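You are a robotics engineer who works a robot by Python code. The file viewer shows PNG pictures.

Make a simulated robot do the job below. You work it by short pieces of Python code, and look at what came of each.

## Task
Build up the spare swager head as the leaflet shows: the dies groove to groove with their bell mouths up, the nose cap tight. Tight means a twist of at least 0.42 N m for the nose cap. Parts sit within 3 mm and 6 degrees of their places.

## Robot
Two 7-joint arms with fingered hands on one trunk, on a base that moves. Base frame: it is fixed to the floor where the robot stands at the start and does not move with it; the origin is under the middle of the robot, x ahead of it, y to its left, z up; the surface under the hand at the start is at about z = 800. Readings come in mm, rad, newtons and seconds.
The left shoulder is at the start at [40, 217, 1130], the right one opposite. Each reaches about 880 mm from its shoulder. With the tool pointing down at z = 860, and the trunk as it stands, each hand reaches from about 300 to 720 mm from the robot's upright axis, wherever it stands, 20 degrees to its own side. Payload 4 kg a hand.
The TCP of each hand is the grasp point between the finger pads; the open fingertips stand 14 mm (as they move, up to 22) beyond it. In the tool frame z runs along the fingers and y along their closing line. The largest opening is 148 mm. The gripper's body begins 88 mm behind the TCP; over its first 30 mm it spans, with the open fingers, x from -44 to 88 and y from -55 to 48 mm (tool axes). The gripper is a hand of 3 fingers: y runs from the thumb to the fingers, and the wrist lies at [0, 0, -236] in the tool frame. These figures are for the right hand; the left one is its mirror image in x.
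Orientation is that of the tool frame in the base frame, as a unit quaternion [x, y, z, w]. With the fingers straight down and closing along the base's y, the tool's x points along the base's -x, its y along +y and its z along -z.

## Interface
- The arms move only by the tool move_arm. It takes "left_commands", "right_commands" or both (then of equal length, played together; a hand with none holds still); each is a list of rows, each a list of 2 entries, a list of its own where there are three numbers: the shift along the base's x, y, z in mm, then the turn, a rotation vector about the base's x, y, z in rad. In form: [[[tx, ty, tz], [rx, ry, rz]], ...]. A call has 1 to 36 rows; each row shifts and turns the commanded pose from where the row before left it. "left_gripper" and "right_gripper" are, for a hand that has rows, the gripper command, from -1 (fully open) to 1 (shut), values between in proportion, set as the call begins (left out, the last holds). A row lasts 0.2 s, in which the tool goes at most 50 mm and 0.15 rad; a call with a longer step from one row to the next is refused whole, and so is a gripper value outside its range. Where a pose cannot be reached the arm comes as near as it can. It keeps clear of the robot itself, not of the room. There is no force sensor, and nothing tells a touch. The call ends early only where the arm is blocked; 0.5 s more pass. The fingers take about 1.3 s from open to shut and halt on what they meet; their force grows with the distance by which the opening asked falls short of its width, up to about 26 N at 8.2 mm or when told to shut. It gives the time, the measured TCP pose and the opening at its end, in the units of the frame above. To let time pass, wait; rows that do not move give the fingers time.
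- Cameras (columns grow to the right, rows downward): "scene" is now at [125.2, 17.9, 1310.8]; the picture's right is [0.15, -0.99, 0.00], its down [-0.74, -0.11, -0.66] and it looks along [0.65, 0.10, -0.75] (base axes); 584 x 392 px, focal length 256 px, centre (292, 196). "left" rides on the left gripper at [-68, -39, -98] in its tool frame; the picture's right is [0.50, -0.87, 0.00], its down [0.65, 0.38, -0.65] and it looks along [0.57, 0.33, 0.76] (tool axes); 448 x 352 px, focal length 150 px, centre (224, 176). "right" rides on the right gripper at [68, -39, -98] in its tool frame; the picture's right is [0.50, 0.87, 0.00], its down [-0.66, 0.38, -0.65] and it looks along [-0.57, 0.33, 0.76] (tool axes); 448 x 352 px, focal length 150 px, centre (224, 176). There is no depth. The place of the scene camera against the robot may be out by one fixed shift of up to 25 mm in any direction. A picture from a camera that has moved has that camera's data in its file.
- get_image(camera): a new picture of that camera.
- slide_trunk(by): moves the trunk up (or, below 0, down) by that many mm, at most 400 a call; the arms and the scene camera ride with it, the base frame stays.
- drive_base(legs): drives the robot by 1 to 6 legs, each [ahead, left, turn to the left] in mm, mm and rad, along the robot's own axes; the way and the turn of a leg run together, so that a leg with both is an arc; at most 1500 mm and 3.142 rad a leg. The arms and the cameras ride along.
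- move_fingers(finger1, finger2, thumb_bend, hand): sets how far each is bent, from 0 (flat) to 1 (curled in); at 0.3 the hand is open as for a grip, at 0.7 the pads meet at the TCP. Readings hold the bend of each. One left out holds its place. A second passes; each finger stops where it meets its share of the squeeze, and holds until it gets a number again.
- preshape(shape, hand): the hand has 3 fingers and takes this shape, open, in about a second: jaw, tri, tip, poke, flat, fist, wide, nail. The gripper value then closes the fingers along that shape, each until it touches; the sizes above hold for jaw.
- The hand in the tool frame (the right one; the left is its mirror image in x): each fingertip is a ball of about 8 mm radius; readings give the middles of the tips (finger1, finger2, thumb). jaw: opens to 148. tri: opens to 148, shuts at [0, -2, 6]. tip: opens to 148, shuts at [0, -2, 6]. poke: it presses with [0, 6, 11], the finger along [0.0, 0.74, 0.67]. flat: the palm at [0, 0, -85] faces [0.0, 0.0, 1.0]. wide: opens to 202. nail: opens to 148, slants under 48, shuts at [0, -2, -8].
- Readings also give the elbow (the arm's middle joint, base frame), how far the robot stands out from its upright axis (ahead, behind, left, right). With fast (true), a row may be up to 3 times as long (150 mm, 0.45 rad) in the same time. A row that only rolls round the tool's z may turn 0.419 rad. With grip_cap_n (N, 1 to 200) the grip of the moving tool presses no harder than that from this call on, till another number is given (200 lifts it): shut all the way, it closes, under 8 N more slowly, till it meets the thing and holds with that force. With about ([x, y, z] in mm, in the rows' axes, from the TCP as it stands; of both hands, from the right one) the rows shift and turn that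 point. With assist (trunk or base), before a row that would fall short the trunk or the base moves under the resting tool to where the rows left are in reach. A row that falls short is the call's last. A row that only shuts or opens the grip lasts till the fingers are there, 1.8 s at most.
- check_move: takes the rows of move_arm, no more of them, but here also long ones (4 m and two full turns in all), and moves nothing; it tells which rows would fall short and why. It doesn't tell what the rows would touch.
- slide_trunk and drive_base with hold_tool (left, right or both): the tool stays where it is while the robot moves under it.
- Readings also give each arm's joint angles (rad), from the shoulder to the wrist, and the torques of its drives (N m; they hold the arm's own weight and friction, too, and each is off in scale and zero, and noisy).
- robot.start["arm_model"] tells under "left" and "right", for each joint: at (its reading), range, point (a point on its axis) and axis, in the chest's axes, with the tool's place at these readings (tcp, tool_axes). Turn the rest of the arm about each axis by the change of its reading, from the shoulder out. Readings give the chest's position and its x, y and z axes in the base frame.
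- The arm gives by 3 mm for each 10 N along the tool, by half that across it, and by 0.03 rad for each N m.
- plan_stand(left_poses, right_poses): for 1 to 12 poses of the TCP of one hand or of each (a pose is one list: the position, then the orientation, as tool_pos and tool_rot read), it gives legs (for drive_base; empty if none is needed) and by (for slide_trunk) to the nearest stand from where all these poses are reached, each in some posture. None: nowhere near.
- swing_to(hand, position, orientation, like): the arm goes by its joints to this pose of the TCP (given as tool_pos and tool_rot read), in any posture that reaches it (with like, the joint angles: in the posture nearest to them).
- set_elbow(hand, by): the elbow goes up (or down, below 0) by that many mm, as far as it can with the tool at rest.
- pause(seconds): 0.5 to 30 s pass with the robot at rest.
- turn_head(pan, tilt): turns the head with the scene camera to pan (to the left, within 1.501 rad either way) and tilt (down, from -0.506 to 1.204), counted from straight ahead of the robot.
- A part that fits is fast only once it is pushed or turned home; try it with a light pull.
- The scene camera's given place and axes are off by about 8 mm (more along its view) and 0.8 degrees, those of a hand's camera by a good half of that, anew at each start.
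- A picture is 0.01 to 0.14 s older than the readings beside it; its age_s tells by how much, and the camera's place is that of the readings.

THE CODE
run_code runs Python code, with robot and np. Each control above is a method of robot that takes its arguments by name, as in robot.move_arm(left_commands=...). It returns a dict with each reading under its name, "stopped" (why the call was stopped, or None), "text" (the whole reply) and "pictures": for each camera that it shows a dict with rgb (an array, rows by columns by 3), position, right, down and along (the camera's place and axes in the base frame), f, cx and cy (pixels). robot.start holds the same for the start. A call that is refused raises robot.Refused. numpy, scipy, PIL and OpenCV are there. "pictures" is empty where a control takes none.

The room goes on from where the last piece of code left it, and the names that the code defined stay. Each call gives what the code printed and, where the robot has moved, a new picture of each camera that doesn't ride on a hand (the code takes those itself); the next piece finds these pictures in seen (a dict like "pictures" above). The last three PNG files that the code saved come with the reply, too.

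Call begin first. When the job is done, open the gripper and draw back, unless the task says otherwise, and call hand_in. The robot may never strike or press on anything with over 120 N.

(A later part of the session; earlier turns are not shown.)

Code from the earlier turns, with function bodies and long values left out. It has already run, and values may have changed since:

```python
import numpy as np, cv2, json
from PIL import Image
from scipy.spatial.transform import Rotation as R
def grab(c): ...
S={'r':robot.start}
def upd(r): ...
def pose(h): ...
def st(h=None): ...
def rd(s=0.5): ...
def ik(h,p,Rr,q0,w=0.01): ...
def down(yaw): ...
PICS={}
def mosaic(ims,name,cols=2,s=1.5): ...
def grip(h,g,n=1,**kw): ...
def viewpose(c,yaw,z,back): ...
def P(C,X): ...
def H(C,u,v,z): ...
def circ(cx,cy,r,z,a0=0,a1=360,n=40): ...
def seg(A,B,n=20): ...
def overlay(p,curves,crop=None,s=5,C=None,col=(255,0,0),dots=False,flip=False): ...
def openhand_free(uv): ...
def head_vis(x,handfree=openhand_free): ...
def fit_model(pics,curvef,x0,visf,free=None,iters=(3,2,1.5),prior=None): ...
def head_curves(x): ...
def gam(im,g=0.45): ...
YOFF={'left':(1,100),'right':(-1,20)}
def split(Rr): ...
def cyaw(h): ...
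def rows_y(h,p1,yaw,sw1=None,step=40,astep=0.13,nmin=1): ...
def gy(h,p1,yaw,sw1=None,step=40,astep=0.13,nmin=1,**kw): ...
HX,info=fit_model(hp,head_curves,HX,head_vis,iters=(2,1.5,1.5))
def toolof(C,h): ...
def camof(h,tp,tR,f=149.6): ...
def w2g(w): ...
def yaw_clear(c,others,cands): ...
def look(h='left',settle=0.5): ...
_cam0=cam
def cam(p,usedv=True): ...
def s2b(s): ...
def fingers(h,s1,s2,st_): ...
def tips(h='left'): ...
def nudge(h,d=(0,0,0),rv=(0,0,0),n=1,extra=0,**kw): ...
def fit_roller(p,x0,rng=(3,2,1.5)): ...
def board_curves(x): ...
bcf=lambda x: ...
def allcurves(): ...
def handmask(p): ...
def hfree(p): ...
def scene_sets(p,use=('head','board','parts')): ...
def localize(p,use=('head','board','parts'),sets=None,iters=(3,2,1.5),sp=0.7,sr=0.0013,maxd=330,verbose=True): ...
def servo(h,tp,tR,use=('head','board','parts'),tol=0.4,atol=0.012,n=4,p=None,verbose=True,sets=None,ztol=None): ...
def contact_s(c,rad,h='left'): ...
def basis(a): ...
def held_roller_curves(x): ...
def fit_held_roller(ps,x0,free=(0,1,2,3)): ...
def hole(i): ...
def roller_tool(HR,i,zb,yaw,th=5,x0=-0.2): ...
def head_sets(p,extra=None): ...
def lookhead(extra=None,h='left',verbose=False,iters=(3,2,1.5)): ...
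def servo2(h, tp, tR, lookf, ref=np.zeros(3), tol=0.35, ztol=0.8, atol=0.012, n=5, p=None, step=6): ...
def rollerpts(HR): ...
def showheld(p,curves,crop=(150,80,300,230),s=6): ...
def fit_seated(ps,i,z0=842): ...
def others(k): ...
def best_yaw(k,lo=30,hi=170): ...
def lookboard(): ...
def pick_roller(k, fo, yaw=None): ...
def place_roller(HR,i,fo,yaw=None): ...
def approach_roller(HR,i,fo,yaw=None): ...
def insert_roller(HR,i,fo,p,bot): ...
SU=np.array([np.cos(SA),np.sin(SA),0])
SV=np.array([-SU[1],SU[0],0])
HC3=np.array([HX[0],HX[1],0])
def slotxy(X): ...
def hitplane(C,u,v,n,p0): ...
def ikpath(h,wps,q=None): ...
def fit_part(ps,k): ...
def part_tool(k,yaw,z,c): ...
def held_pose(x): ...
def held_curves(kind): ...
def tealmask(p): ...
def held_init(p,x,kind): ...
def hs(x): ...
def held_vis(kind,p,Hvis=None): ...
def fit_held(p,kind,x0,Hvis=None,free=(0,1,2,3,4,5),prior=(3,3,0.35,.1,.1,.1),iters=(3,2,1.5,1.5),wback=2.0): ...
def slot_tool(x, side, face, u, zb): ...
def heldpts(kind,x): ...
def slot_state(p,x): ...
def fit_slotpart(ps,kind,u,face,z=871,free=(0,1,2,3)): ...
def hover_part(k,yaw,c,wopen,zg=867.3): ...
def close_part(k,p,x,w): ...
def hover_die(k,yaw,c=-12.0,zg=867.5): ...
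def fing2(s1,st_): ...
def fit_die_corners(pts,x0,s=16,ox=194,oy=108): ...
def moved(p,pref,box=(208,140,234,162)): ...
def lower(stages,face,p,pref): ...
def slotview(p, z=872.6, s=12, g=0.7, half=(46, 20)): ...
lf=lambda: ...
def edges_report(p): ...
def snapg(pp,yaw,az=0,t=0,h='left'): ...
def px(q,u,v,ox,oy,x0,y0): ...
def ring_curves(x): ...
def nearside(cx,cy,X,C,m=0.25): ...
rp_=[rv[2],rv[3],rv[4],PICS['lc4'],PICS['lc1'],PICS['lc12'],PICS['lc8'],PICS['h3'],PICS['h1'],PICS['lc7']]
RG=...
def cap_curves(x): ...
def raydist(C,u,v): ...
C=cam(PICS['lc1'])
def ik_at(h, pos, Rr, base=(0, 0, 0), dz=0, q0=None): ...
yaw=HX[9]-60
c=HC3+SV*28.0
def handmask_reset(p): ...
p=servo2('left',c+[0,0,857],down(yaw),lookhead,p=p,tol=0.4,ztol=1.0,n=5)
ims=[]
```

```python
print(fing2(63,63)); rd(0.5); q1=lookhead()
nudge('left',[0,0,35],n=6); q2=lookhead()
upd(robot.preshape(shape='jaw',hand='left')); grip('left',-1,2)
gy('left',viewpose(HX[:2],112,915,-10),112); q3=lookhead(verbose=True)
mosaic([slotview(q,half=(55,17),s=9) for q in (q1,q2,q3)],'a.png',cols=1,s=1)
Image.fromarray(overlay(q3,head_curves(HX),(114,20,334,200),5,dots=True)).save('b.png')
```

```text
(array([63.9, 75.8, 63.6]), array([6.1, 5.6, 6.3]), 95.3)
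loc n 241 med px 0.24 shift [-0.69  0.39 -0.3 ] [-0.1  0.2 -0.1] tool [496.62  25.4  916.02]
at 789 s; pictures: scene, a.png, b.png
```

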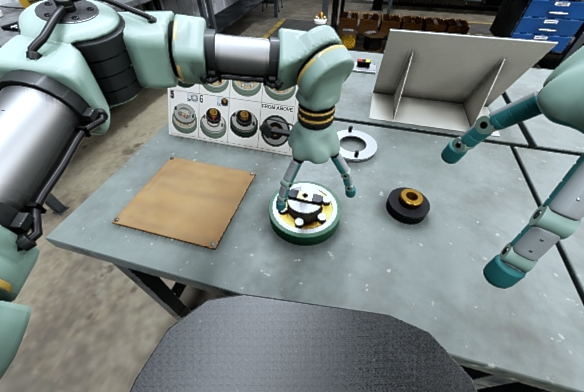

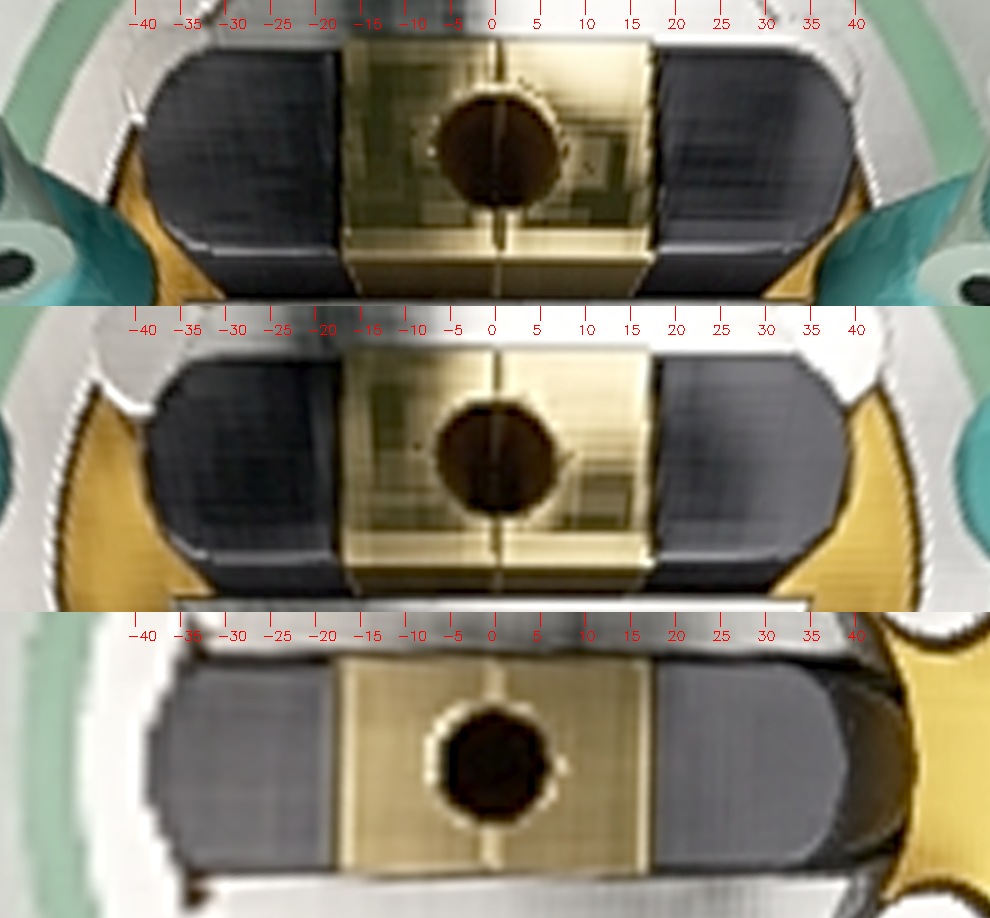

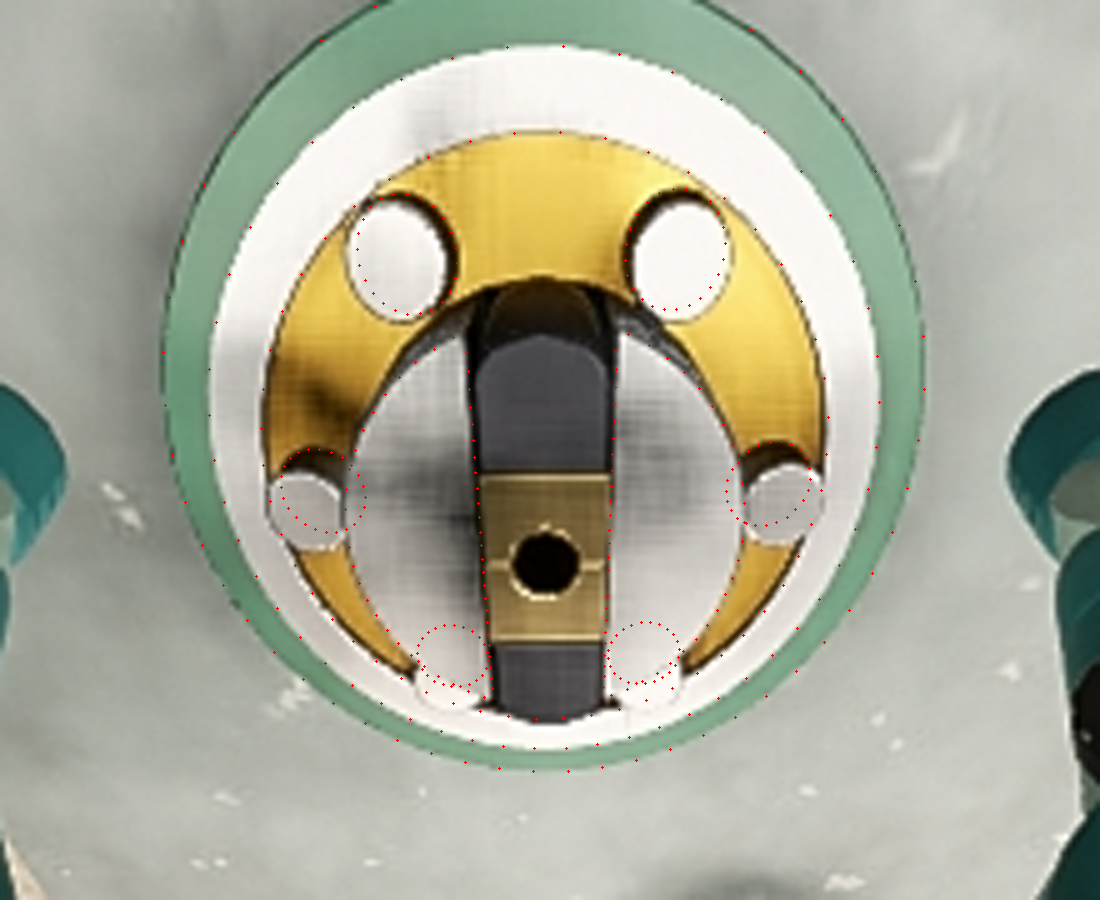

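```python
gy('left',[480,200,950],112)
qa=snapg([360,420,940],100,260,15); qb=snapg([450,430,930],70,220,20)
mosaic([gam(q['rgb'],0.5) for q in (qa,qb)],'a.png',s=1.6); st('left')
```

```text
left t 796.4 [451.  427.8 928.3] rot [-0.566  0.806 -0.013 -0.173] w 147.7 j [1.876, 1.07, -1.995, 1.382, -1.789, 2.021, -0.757]
at 796 s; pictures: scene, a.png
```

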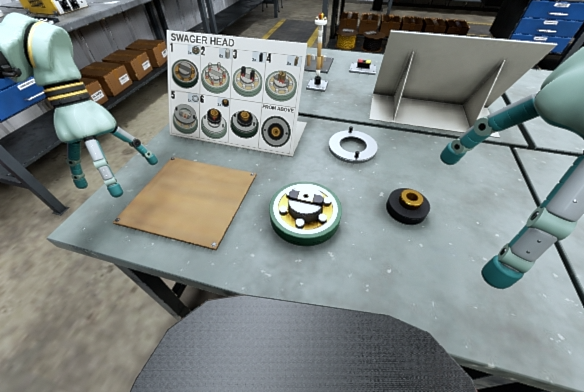

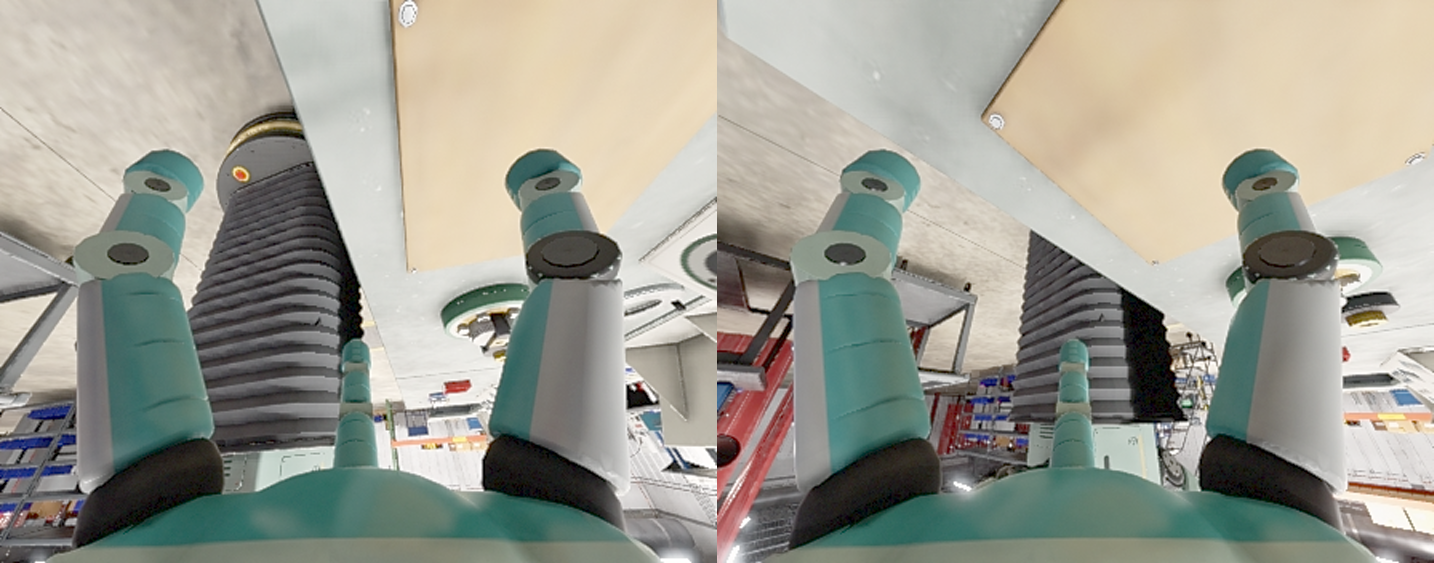

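```python
ps=grab('scene'); ps['h']='scene'; Cs=_cam0(ps)
for u,v in [(1182,421),(1013,421),(1120,424)]:
    print(raydist(qb['C'],(u-717)/1.6,v/1.6))
for u,v in [(1178,390),(1165,315)]: print(raydist(qb['C'],(u-717)/1.6,v/1.6))
print(raydist(qa['C'],363/1.6,320/1.6),raydist(qa['C'],361/1.6,290/1.6))
for z in [950,980,1000]:
    print(z,[(H(Cs,u,v,z)[:2].round(0).tolist(),np.hypot(*H(Cs,u,v,z)[:2]).round(0)) for u,v in [(130,390),(165,334),(210,300),(240,295),(390,315),(432,336),(470,380)]])
```

```text
(np.float64(227.0), array([ 199., -109., 1006.]))
(np.float64(192.0), array([ -89.,  170., 1006.]))
(np.float64(80.0), array([  61.,  -52., 1014.]))
(np.float64(231.0), array([ 204., -110.,  941.]))
(np.float64(235.0), array([ 208., -110.,  749.]))
(np.float64(230.0), array([221., -65., 728.])) (np.float64(231.0), array([222., -65., 630.]))
950 [([124.0, 204.0], np.float64(238.0)), ([184.0, 192.0], np.float64(266.0)), ([234.0, 150.0], np.float64(278.0)), ([247.0, 110.0], np.float64(270.0)), ([252.0, -98.0], np.float64(270.0)), ([234.0, -149.0], np.float64(277.0)), ([192.0, -184.0], np.float64(266.0))]
980 [([124.0, 188.0], np.float64(225.0)), ([179.0, 177.0], np.float64(252.0)), ([225.0, 139.0], np.float64(264.0)), ([237.0, 102.0], np.float64(258.0)), ([241.0, -89.0], np.float64(257.0)), ([225.0, -136.0], np.float64(263.0)), ([187.0, -167.0], np.float64(251.0))]
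1000 [([124.0, 178.0], np.float64(217.0)), ([176.0, 168.0], np.float64(243.0)), ([219.0, 132.0], np.float64(256.0)), ([231.0, 97.0], np.float64(250.0)), ([235.0, -83.0], np.float64(249.0)), ([219.0, -127.0], np.float64(253.0)), ([183.0, -156.0], np.float64(241.0))]
at 796 s; pictures: none, as the robot has not moved
```

```python
gy('left',[390,400,1020],110)
r=upd(robot.turn_head(pan=-1.5,tilt=0.7)); a=r['pictures']['scene']['rgb'] if r['pictures'] else grab('scene')['rgb']
r=upd(robot.turn_head(pan=0.9,tilt=0.85))
mosaic([a,gam(PICS['lc9']['rgb'],0.7)],'a.png',s=1.4)
```

```text
at 803 s; pictures: scene, a.png
```

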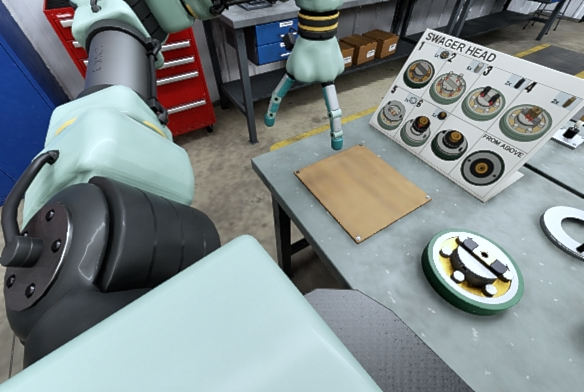

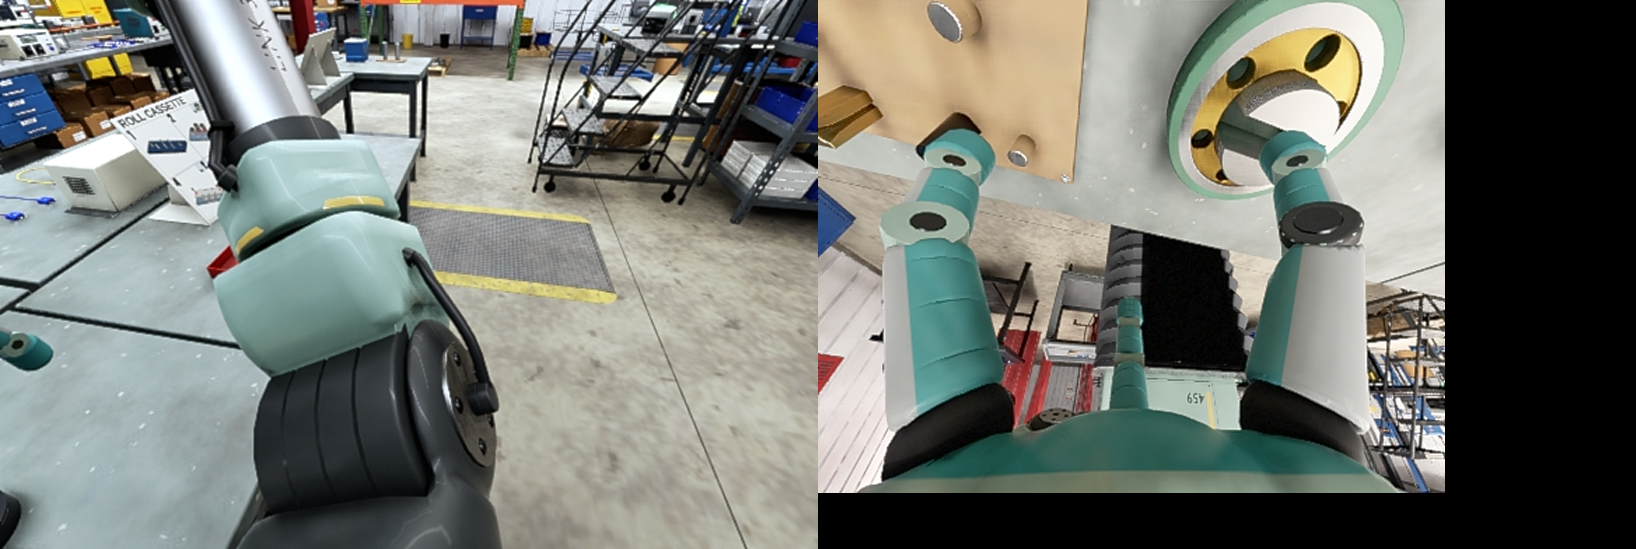

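```python
r=upd(robot.drive_base(legs=[[-15,0,0]])); print(r['robot x, y, heading'])
r=upd(robot.drive_base(legs=[[0,0,-0.5]])); print(r['robot x, y, heading'],r['stopped'])
if not r['stopped']:
    r=upd(robot.drive_base(legs=[[0,0,-0.6]]))
print(r['text'])
```

```text
[-17.3, 1.2, -0.001]
[-17.3, 0.5, -0.501] None
t: 809.1
left_tool_pos: [518.3, -169.3, 1021.9]
left_tool_rot: [-0.392, 0.92, 0.001, -0.002]
left_gripper_width: 147.7
left_shape: jaw
left_bend: [0.3, 0.3, 0.3]
left_fingertips: [[-71.1, 41.4, 6.0], [71.6, 41.1, 6.4], [0.2, -82.5, 5.9]]
left_joint angles: [2.142, 1.264, -1.848, 1.979, -2.07, 2.173, 0.3]
left_joint torques: [8.96, -7.75, 7.28, -1.4, -0.07, -0.11, 0.07]
left_elbow: [554.6, 103.7, 1201.4]
right_tool_pos: [-39.1, -347.9, 1115.4]
right_tool_rot: [0.53, 0.848, 0.0, 0.004]
right_gripper_width: 147.9
right_shape: jaw
right_bend: [0.3, 0.3, 0.3]
right_fingertips: [[70.9, 40.8, 5.7], [-70.8, 40.9, 6.2], [0.1, -81.9, 6.4]]
right_joint angles: [2.604, 0.735, -1.993, 2.265, 2.845, -1.672, 0.241]
right_joint torques: [9.51, -5.04, 3.67, -3.72, 0.01, -0.09, -0.06]
right_elbow: [-318.4, -373.7, 1376.9]
trunk travel left (down, up): [-306.0, 200.0]
robot x, y, heading: [-13.4, 1.4, -1.108]
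stands out: [477.0, 276.0, 629.0, 514.0]
chest position: [-11.6, -3.0, 1135.0]
chest axes: [[0.4458, -0.8951, -0.0031], [0.8951, 0.4458, -0.0012], [0.0024, -0.0022, 1.0]]
head pan, tilt: [0.901, 0.852]
at 809 s; pictures: scene
```

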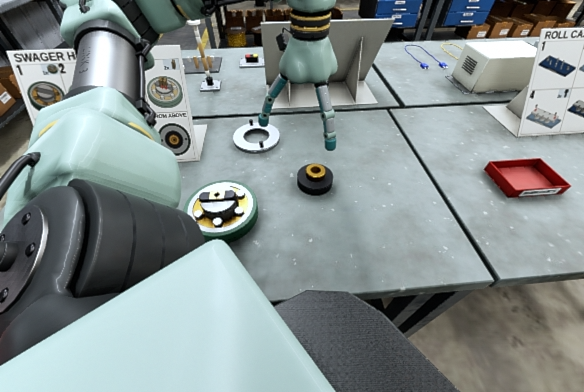

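```python
def cyaw(h):
    sw,y=split(pose(h)[1]); k,o=YOFF[h]; e=k*np.degrees(S['r'][h+'_joint angles'][6])+o+np.degrees(S['r']['robot x, y, heading'][2])
    return y+360*np.round((e-y)/360)
print(cyaw('left'))
print(fingers('left',91,91,91)); print(S['r']['left_fingertips'],S['r']['left_bend'])
for z in (900,815):
    print(robot.check_move(left_commands=rows_y('left',[785,-84,z],20))['text'])
gy('left',[785,-84,920],20); qa=look(); st('left')
gy('left',[785,-84,860],20); qb=look()
mosaic([overlay(q,ring_curves(RG),(0,0,448,280),3,dots=True) for q in (qa,qb)],'a.png',cols=1,s=0.85)
```

```text
46.15644281208172
(array([87.7, 88.1, 87.4]), array([3.1, 3.2, 3.4]), 136.9)
[[-75.4, 44.8, 3.1], [76.1, 44.3, 3.2], [-0.3, -87.4, 3.4]] [0.25, 0.25, 0.24]
every row is in reach
left fingertips at the last pose, as now bent (base frame): [[840.0, -17.0, 897.0], [697.0, -69.0, 897.0], [814.0, -167.0, 898.0]]
every row is in reach
left fingertips at the last pose, as now bent (base frame): [[840.0, -17.0, 812.0], [697.0, -68.0, 812.0], [813.0, -167.0, 812.0]]
left t 812.7 [783.8 -85.6 917.4] rot [-0.176  0.984 -0.002 -0.001] w 136.9 j [1.878, 1.262, -1.983, 0.951, -2.005, 1.841, -1.026]
at 814 s; pictures: scene, a.png
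```

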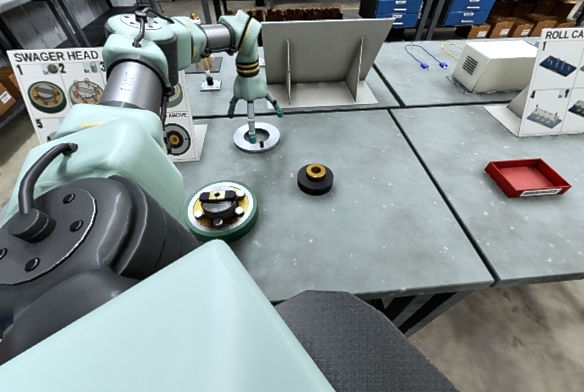

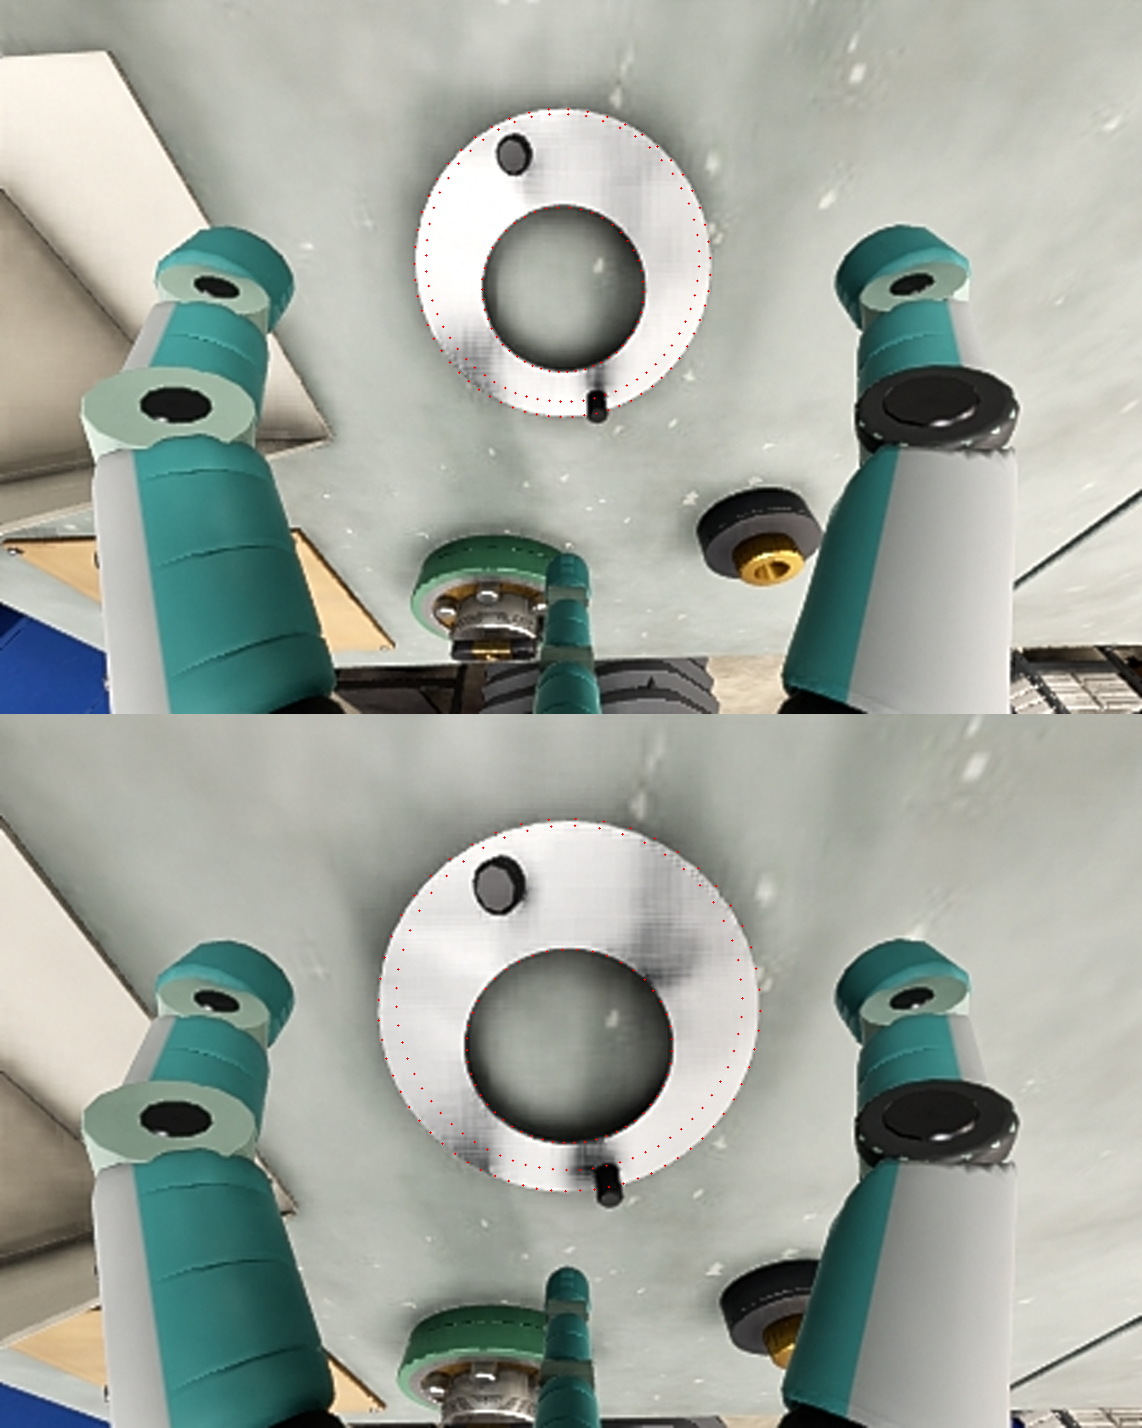

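```python
def ring_vis(x): return lambda ci,X,uv,C:openhand_free(uv) and (ci<2 or nearside(x[0],x[1],X,C))
RG2,info=fit_model([qa,qb]+rp_,ring_curves,RG,ring_vis,iters=(2,1.5)); print(RG2.round(2),info)
for q in (qa,qb):
    x,info=fit_model([q],ring_curves,RG2,lambda x:(lambda ci,X,uv,C:ci<2),free=[0,1,3,4],iters=(2,1.5)); print(x.round(2),info)
RG=RG2
upd(robot.move_fingers(finger1=0.21,finger2=0.21,thumb_bend=0.21,hand='left')); print(tips())
def lookring():
    p=look(); return localize(p,sets=[(ring_curves(RG)[:2],lambda ci,X,uv,C:openhand_free(uv))],verbose=False)
tg=lambda z: np.array([RG[0],RG[1],z])
p=servo2('left',tg(835),down(20),lookring,tol=0.8,ztol=1.5,n=3,atol=0.007)
p=servo2('left',tg(816),down(20),lookring,p=p,tol=0.7,ztol=0.7,n=4,step=3,atol=0.007)
print(tips(),S['r']['left_tool_pos'])
Image.fromarray(overlay(p,ring_curves(RG)[:2],(0,0,448,280),3,dots=True)).save('a.png')
```

```text
[785.25 -84.13 814.1   73.79  41.56 799.5   73.32] (1218, 0.21504580505779547)
[785.77 -84.68 814.1   73.46  41.63 799.5   73.32] (109, 0.07386975379341462)
[784.99 -83.86 814.1   73.78  41.86 799.5   73.32] (107, 0.11377246248008357)
(array([92.7, 92.9, 92. ]), array([0.8, 1.1, 0.7]), 144.3)
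  err [  1.84  -1.08 -28.51] [-4.5  1.2  7.3]
  err [-1.28  0.65  1.07] [ 4.8 -2.3 -1.5]
  err [-0.08 -0.37 -0.06] [ 4.2 -2.4 -1.2]
  err [ -0.08  -0.37 -19.06] [ 4.2 -2.4 -1.2]
  err [-0.03 -0.4  -0.08] [ 4.3 -2.4 -1.6]
(array([92.7, 92.9, 92. ]), array([0.8, 1.1, 0.7]), 144.3) [786.5, -82.8, 816.2]
at 821 s; pictures: scene, a.png
```

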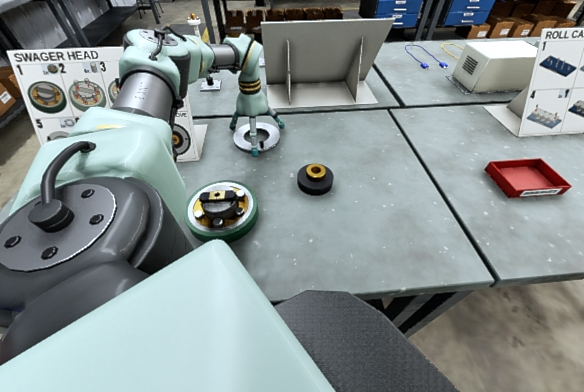

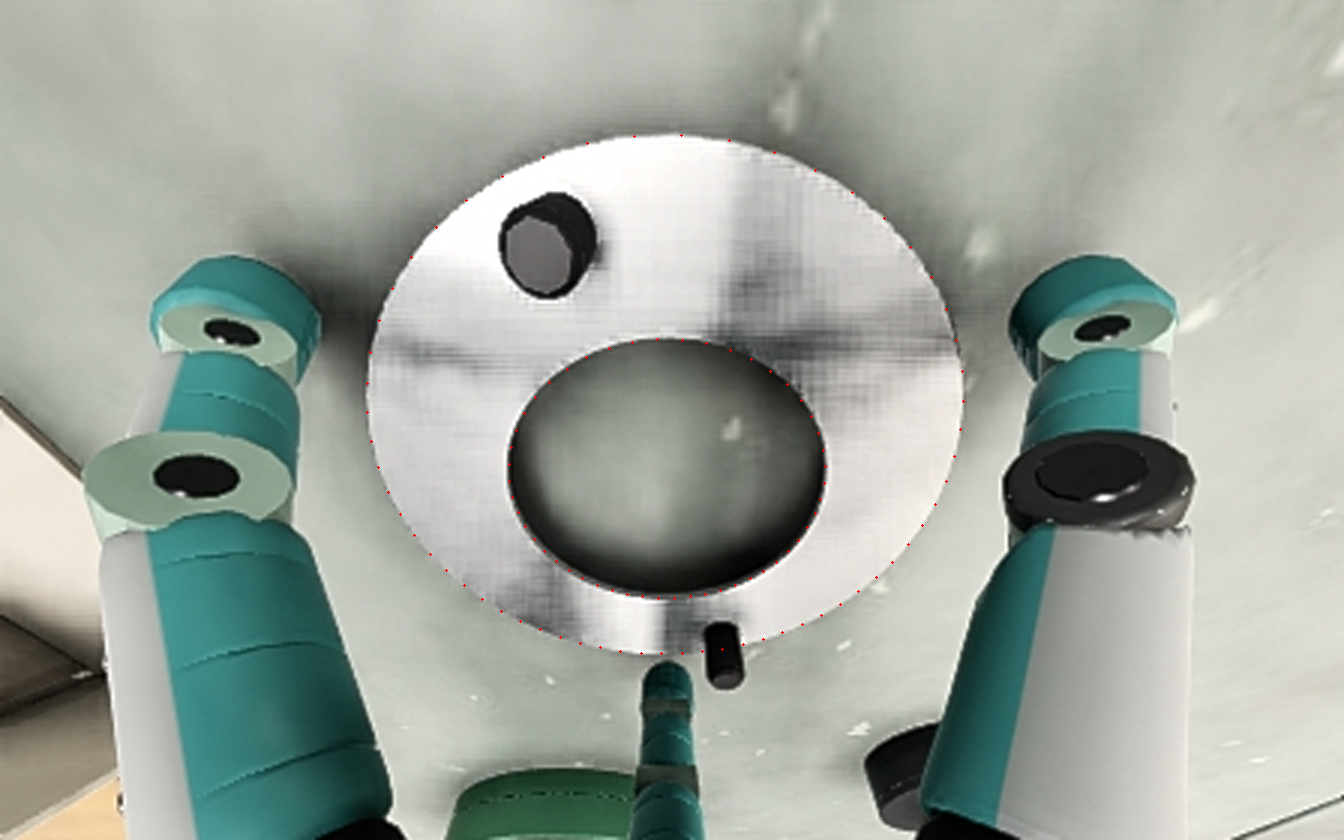

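```python
def bend3(b):
    upd(robot.move_fingers(finger1=b,finger2=b,thumb_bend=b,hand='left')); return tips()
def held_disc_curves(x):
    # x: centre (3), tilt about x,y ; radii
    Rr=R.from_rotvec([x[3],x[4],0]); return [Rr.apply(circ(0,0,r,0,n=60))+x[:3] for r in x[5:]]
def fit_held_disc(p,x0,vis=None):
    q=dict(p,C=camof('left',np.zeros(3),R.identity())); tm=tealmask(p)
    x,info=fit_model([q],held_disc_curves,x0,lambda x:(lambda ci,X,uv,C:not tm[int(uv[1]),int(uv[0])] and (vis is None or vis(ci,X,uv))),free=[0,1,2,3,4],iters=(3,2,1.5),prior=[5,5,3,.1,.1])
    return x,info,q
def ds(x): return 'centre %s tilt(deg) %s'%(x[:3].round(2),np.degrees(x[3:5]).round(2))
D0=np.r_[p['vtR'].inv().apply(RG[:3]-p['vtp']),0,0,73.75,41.75]
x,info,q=fit_held_disc(p,D0); print(ds(x),info)
for b in [0.28,0.305,0.33]:
    print(b,bend3(b)); q=look(); x,info,q=fit_held_disc(q,x); print('  ',ds(x),info,S['r']['left_tool_pos'])
nudge('left',[0,0,8],n=4); rd(1); q=look(); x,info,q=fit_held_disc(q,x); print('lifted',ds(x),info,S['r']['left_tool_pos'],tips())
Image.fromarray(overlay(q,held_disc_curves(x),(60,20,390,250),4,dots=True)).save('a.png')
```

```text
centre [ 0.04 -0.28  2.1 ] tilt(deg) [-0.15  0.  ] (116, 0.1280908607681033)
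0.28 (array([85. , 84.1, 84.3]), array([5.2, 4.9, 5.1]), 130.8)
   centre [ 0.04 -0.23  2.19] tilt(deg) [-0.17 -0.01] (118, 0.10844420798972679) [786.5, -82.9, 816.3]
0.305 (array([83.2, 82.2, 83.2]), array([6. , 5.3, 5.8]), 128.1)
   centre [ 0.02 -0.22  2.19] tilt(deg) [-0.24 -0.04] (112, 0.11710836713962286) [786.6, -82.9, 816.3]
0.33 (array([78.3, 80.5, 77. ]), array([4.9, 3.8, 4.1]), 120.7)
   centre [ 0.96 -0.82  3.08] tilt(deg) [-0.51  0.08] (111, 0.11452831731251431) [785.8, -82.0, 817.7]
lifted centre [ 0.65 -1.51  3.57] tilt(deg) [-0.78 -0.04] (110, 0.1227726434698557) [787.2, -84.5, 825.2] (array([76.9, 78.6, 81. ]), array([6.4, 6.3, 5.5]), 120.6)
at 829 s; pictures: scene, a.png
```

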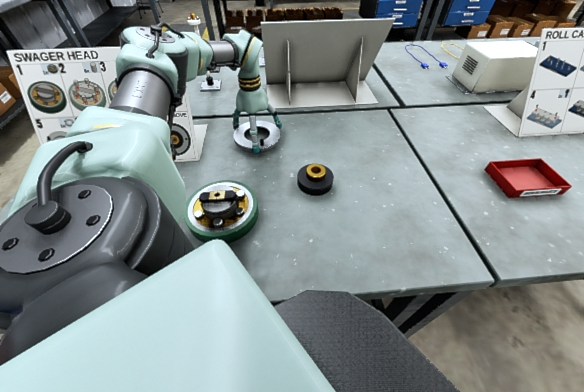

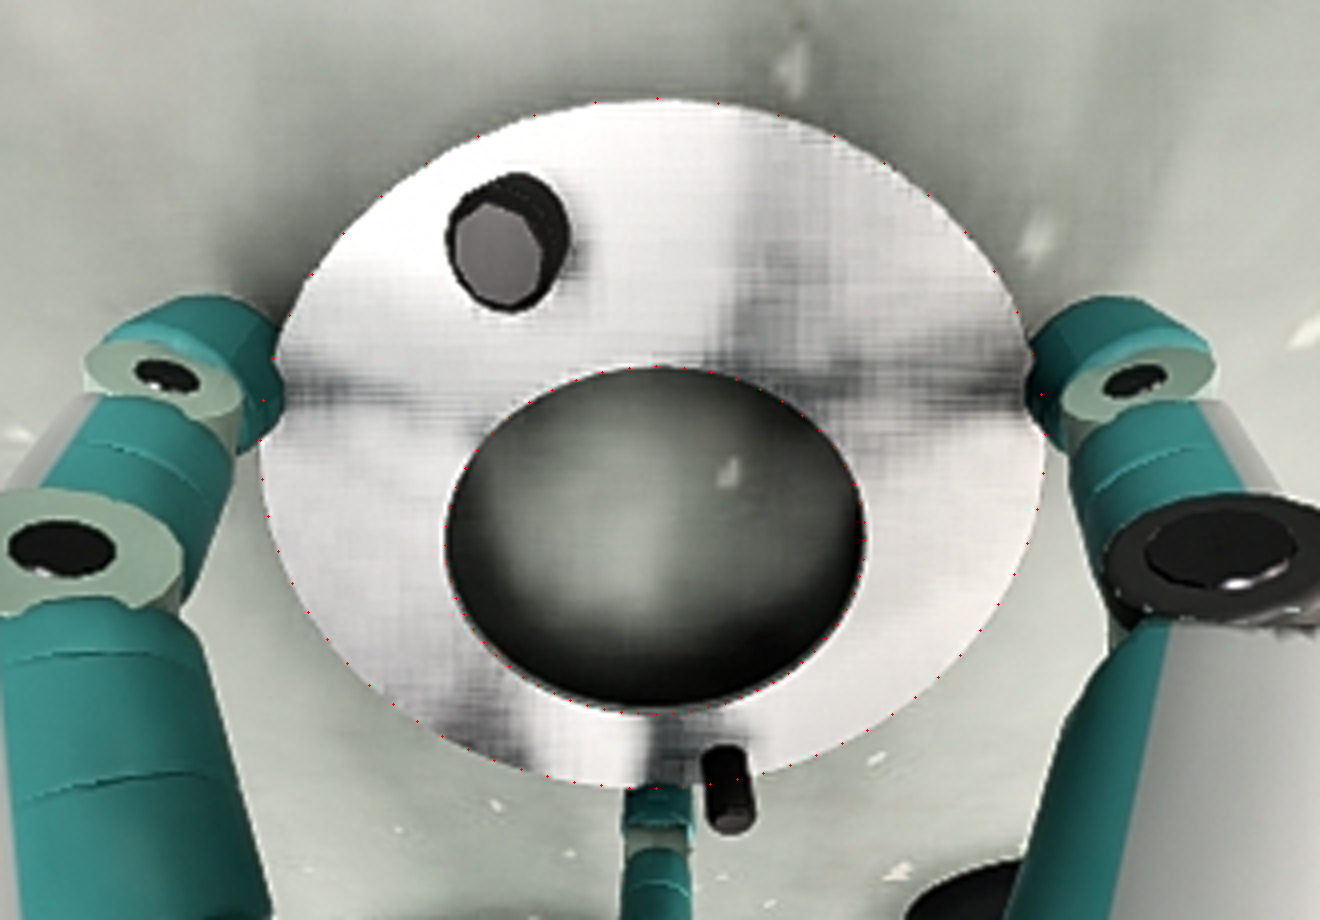

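```python
for i in range(5):
    rd(1.5); q=look(); x,info,q=fit_held_disc(q,x); print(S['r']['t'],ds(x),info,S['r']['left_tool_pos'],tips())
```

```text
830.7 centre [ 0.66 -1.53  3.58] tilt(deg) [-0.83 -0.06] (111, 0.11695033517232686) [787.2, -84.5, 825.2] (array([76.9, 78.6, 81. ]), array([6.4, 6.3, 5.5]), 120.6)
832.8 centre [ 0.67 -1.53  3.59] tilt(deg) [-0.84 -0.05] (111, 0.11633984726112677) [787.2, -84.5, 825.2] (array([76.9, 78.6, 81. ]), array([6.4, 6.3, 5.5]), 120.6)
834.8 centre [ 0.67 -1.53  3.58] tilt(deg) [-0.84 -0.06] (111, 0.11107015581565924) [787.2, -84.5, 825.2] (array([76.9, 78.6, 81. ]), array([6.4, 6.3, 5.5]), 120.6)
836.8 centre [ 0.67 -1.52  3.58] tilt(deg) [-0.83 -0.05] (111, 0.11758422173589547) [787.2, -84.5, 825.2] (array([76.9, 78.6, 81. ]), array([6.4, 6.3, 5.5]), 120.6)
838.8 centre [ 0.66 -1.52  3.58] tilt(deg) [-0.83 -0.06] (111, 0.11498507629185252) [787.2, -84.5, 825.2] (array([76.9, 78.6, 81. ]), array([6.4, 6.3, 5.5]), 120.6)
at 839 s; pictures: scene
```

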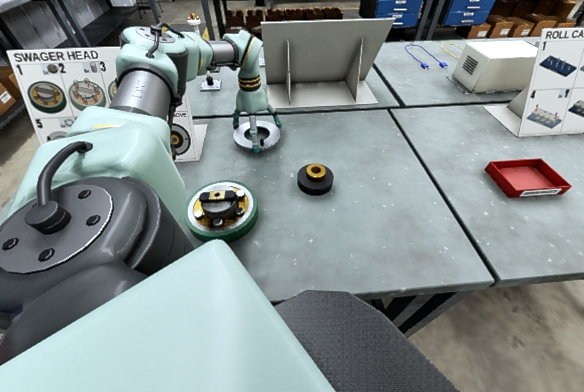

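```python
HD=x.copy(); C0=camof('left',np.zeros(3),R.identity())
ka=H(C0,60+497/4,20+255/4,HD[2]-18); kb=H(C0,60+733/4,20+821/4,HD[2]-18); print(ka,kb,np.linalg.norm(ka-kb))
d=down(0).apply(ka-kb); kaz=np.degrees(np.arctan2(d[1],d[0])); print('knob az at yaw 0',kaz); YR=HX[9]-kaz; print(YR)
for z in (905,850):
    print(robot.check_move(left_commands=rows_y('left',[HX[0],HX[1],z],YR))['text'])
print(ikpath('left',[([660,-60,905],60),([HX[0],HX[1],905],YR),([HX[0],HX[1],852],YR)]))
gy('left',[680,-60,835],60,step=8,astep=0.04)
q=look(); x,info,q=fit_held_disc(q,HD); print(ds(x),info,tips()); st('left')
```

```text
[-60.6980211  -15.37008751 -14.42048196] [ 63.6672664   12.92686756 -14.42048196] 127.54388421225872
knob az at yaw 0 -12.81833501885354
95.44338796645322
every row is in reach
left fingertips at the last pose, as now bent (base frame): [[454.0, 99.0, 899.0], [467.0, -37.0, 898.0], [578.0, 43.0, 899.0]]
every row is in reach
left fingertips at the last pose, as now bent (base frame): [[454.0, 99.0, 844.0], [467.0, -37.0, 843.0], [578.0, 43.0, 844.0]]
[(array([ 1.9 ,  1.55, -1.89,  1.68, -2.19,  1.92,  0.09]), np.float64(0.0)), (array([ 1.96,  1.96, -1.8 ,  2.39, -2.35,  2.2 ,  0.88]), np.float64(0.0)), (array([ 1.99,  1.99, -2.03,  2.38, -2.41,  2.01,  0.96]), np.float64(0.0))]
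centre [ 0.64 -1.46  3.53] tilt(deg) [-1.    0.04] (113, 0.13016893500510307) (array([76.4, 78.6, 81. ]), array([6.2, 6.3, 5.5]), 120.6)
left t 843.2 [676.3 -58.3 833.1] rot [-0.5    0.866  0.002  0.002] w 120.6 j [1.709, 1.524, -1.922, 1.6, -2.059, 1.623, 0.173]
at 843 s; pictures: scene
```

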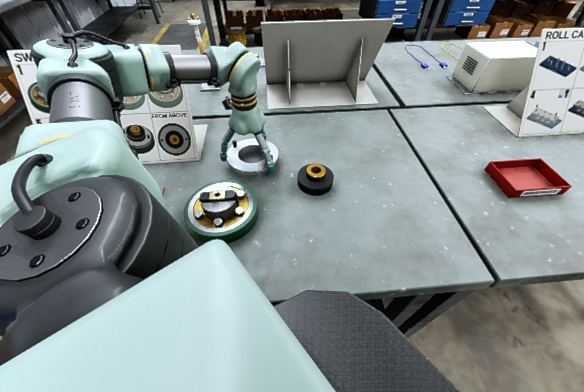

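```python
gy('left',[676,-58,908],YR,step=8,astep=0.05); gy('left',[HX[0],HX[1],908],YR,step=10)
def ring_sets(p,x):
    # head edges not hidden by the held ring or the fingers
    C=camof('left',np.zeros(3),R.identity()); Rr=R.from_rotvec([x[3],x[4],0]); m=handmask(p).copy()|cv2.dilate(tealmask(p),np.ones((3,3)))*(np.arange(352)[:,None]>85)
    m=m.astype(np.uint8); o=np.zeros((352,448),np.uint8)
    pts=np.vstack([Rr.apply(circ(0,0,75,z,n=60))+x[:3] for z in (0,14.5)]); cv2.fillConvexPoly(o,cv2.convexHull(np.round(P(C,pts)).astype(np.int32)),1)
    ins=np.ones_like(o)
    for z in (0,6):
        t=np.zeros_like(o); cv2.fillConvexPoly(t,np.round(P(C,Rr.apply(circ(0,0,41.7,z,n=60))+x[:3])).astype(np.int32),1); ins&=t
    o[ins>0]=0; m|=cv2.dilate(o,np.ones((7,7))); p['mask']=m
    hf=lambda uv: m[min(351,max(0,int(uv[1]))),min(447,max(0,int(uv[0])))]==0
    v=head_vis(HX,hf); cv=head_curves(HX)
    sets=[(cv,lambda ci,X,uv,C:ci in(6,7,10,11,12) and v(ci,X,uv,C))]
    # the dies' outline and the bell mouth
    c=HC3+[0,0,872.6]; dc=[seg(c+SU*a-SV*10,c+SU*a+SV*10,14) for a in (-17.2,17.3)]+[circ(HX[0],HX[1],6.6,872.4,n=24)]
    sets.append((dc,lambda ci,X,uv,C:hf(uv)))
    return sets
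def lookR():
    p=look(); x,info,q=fit_held_disc(p,HD); p['ring']=x
    return localize(p,sets=ring_sets(p,x),verbose=True)
def ring_state(p,x=None,th=14.3):
    x=p['ring'] if x is None else x; n=(p['vtR']*R.from_rotvec([x[3],x[4],0])).apply([0,0,1]); c=p['vtp']+p['vtR'].apply(x[:3])
    return 'ring top %s tilt(u,v) %s | in hand %s'%(slotxy(c).round(2),np.degrees([n@SU,n@SV]).round(2),ds(x))
p=lookR(); print(ring_state(p)); st('left')
def showring(p,crop=(84,0,364,240),s=4):
    return overlay(p,head_curves(HX)[6:]+[p['vtR'].apply(c)+p['vtp'] for c in held_disc_curves(p['ring'])],crop,s,dots=True)
Image.fromarray(showring(p)).save('a.png')
```

```text
loc n 124 med px 0.18 shift [-0.51 -0.02  0.17] [-0.2  0.4 -0.1] tool [497.85  33.96 909.84]
ring top [ -1.17  -0.65 906.18] tilt(u,v) [-0.42  0.61] | in hand centre [ 0.59 -1.34  3.66] tilt(deg) [-1.    0.33]
left t 851.5 [497.9  33.2 910. ] rot [ 0.74  -0.672  0.002 -0.002] w 120.2 j [1.878, 1.951, -1.726, 2.405, -2.313, 2.166, 0.913]
at 851 s; pictures: scene, a.png
```

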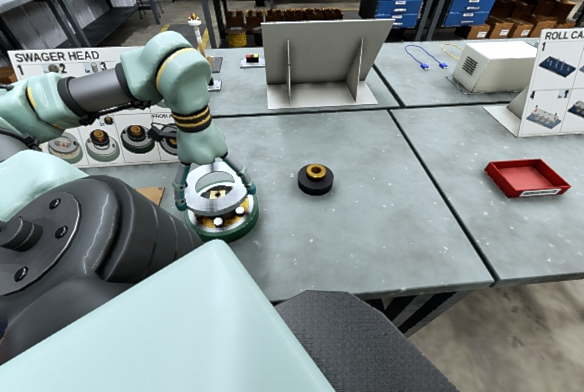

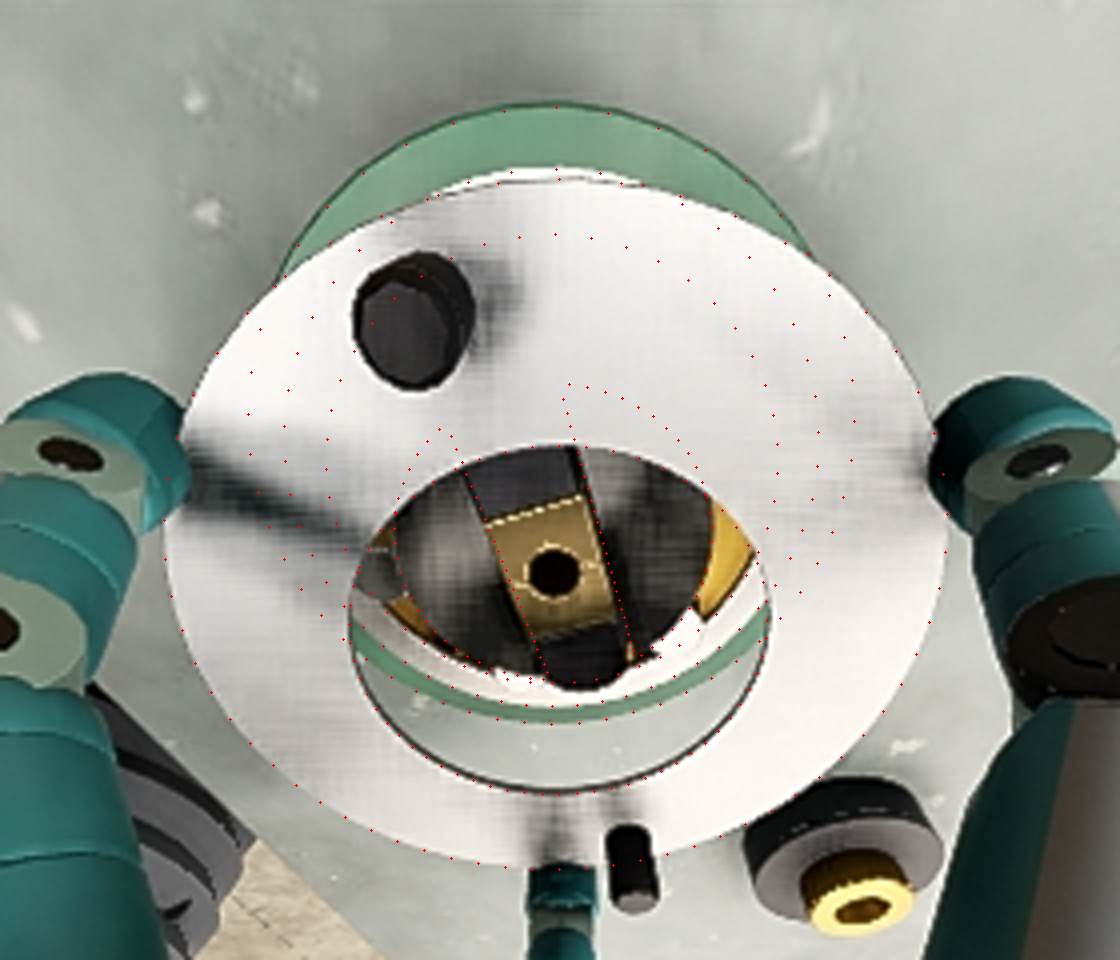

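```python
def ring_tool(x,zt,yaw):
    Rt=down(yaw)*R.from_rotvec([x[3],x[4],0]).inv(); return HC3+[0,0,zt]-Rt.apply(x[:3]),Rt
HD=(HD+p['ring'])/2
def lookR():
    p=look(); x,info,q=fit_held_disc(p,HD); p['ring']=x
    return localize(p,sets=ring_sets(p,x),verbose=False)
ims=[]
for zt,tol in [(892,0.8),(880,0.5),(872,0.6),(866,0.8)]:
    p=servo2('left',*ring_tool(HD,zt,YR),lookR,HD[:3],p=p,tol=tol,ztol=1,n=4,step=2.5,atol=0.008)
    print(ring_state(p),tips()[0]); ims.append(showring(p,(104,20,344,240),3)); mosaic(ims,'a.png',s=1)
    assert abs(p['ring'][2]-HD[2])<0.8 and np.abs(p['ring'][3:5]-HD[3:5]).max()<0.015
```

```text
err [ -0.59   1.27 -14.22] [  2.5 -10.3  -2.5]
  err [ 0.12 -0.35  0.1 ] [ 4.8 -3.4  0.2]
ring top [  0.32   0.22 891.78] tilt(u,v) [-0.37  0.23] | in hand centre [ 0.63 -1.37  3.74] tilt(deg) [-1.    0.19] [76.4 78.6 81. ]
  err [  0.12  -0.35 -11.9 ] [ 4.8 -3.4  0.2]
  err [-0.67 -0.25  0.22] [ 6.1 -4.3 -0.4]
  err [0.01 0.92 0.35] [ 5.9 -4.6 -0.2]
  err [-0.26  0.72  1.3 ] [ 6.3 -4.  -1. ]
  err [ 0.16 -0.83 -0.55] [ 5.3 -5.  -0.1]
ring top [  0.76   0.24 880.38] tilt(u,v) [-0.33  0.38] | in hand centre [ 0.68 -1.44  3.78] tilt(deg) [-1.04  0.1 ] [76.4 78.6 81. ]
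  err [ 0.16 -0.83 -8.55] [ 5.3 -5.  -0.1]
  err [0.03 0.5  0.12] [ 6.3 -3.7  0.1]
ring top [ -0.52  -0.11 871.73] tilt(u,v) [-0.33  0.34] | in hand centre [ 0.66 -1.5   3.78] tilt(deg) [-1.08  0.04] [76.4 78.6 81. ]
  err [ 0.03  0.5  -5.88] [ 6.3 -3.7  0.1]
  err [ 1.17 -0.17  0.54] [ 6.1 -4.5 -0.3]
  err [ 0.64  0.21 -0.16] [ 6.  -3.8 -0.5]
ring top [ -0.23   0.47 865.98] tilt(u,v) [-0.26  0.37] | in hand centre [ 0.6  -1.57  3.8 ] tilt(deg) [-1.08 -0.01] [76.4 78.6 81. ]
at 864 s; pictures: scene, a.png
```

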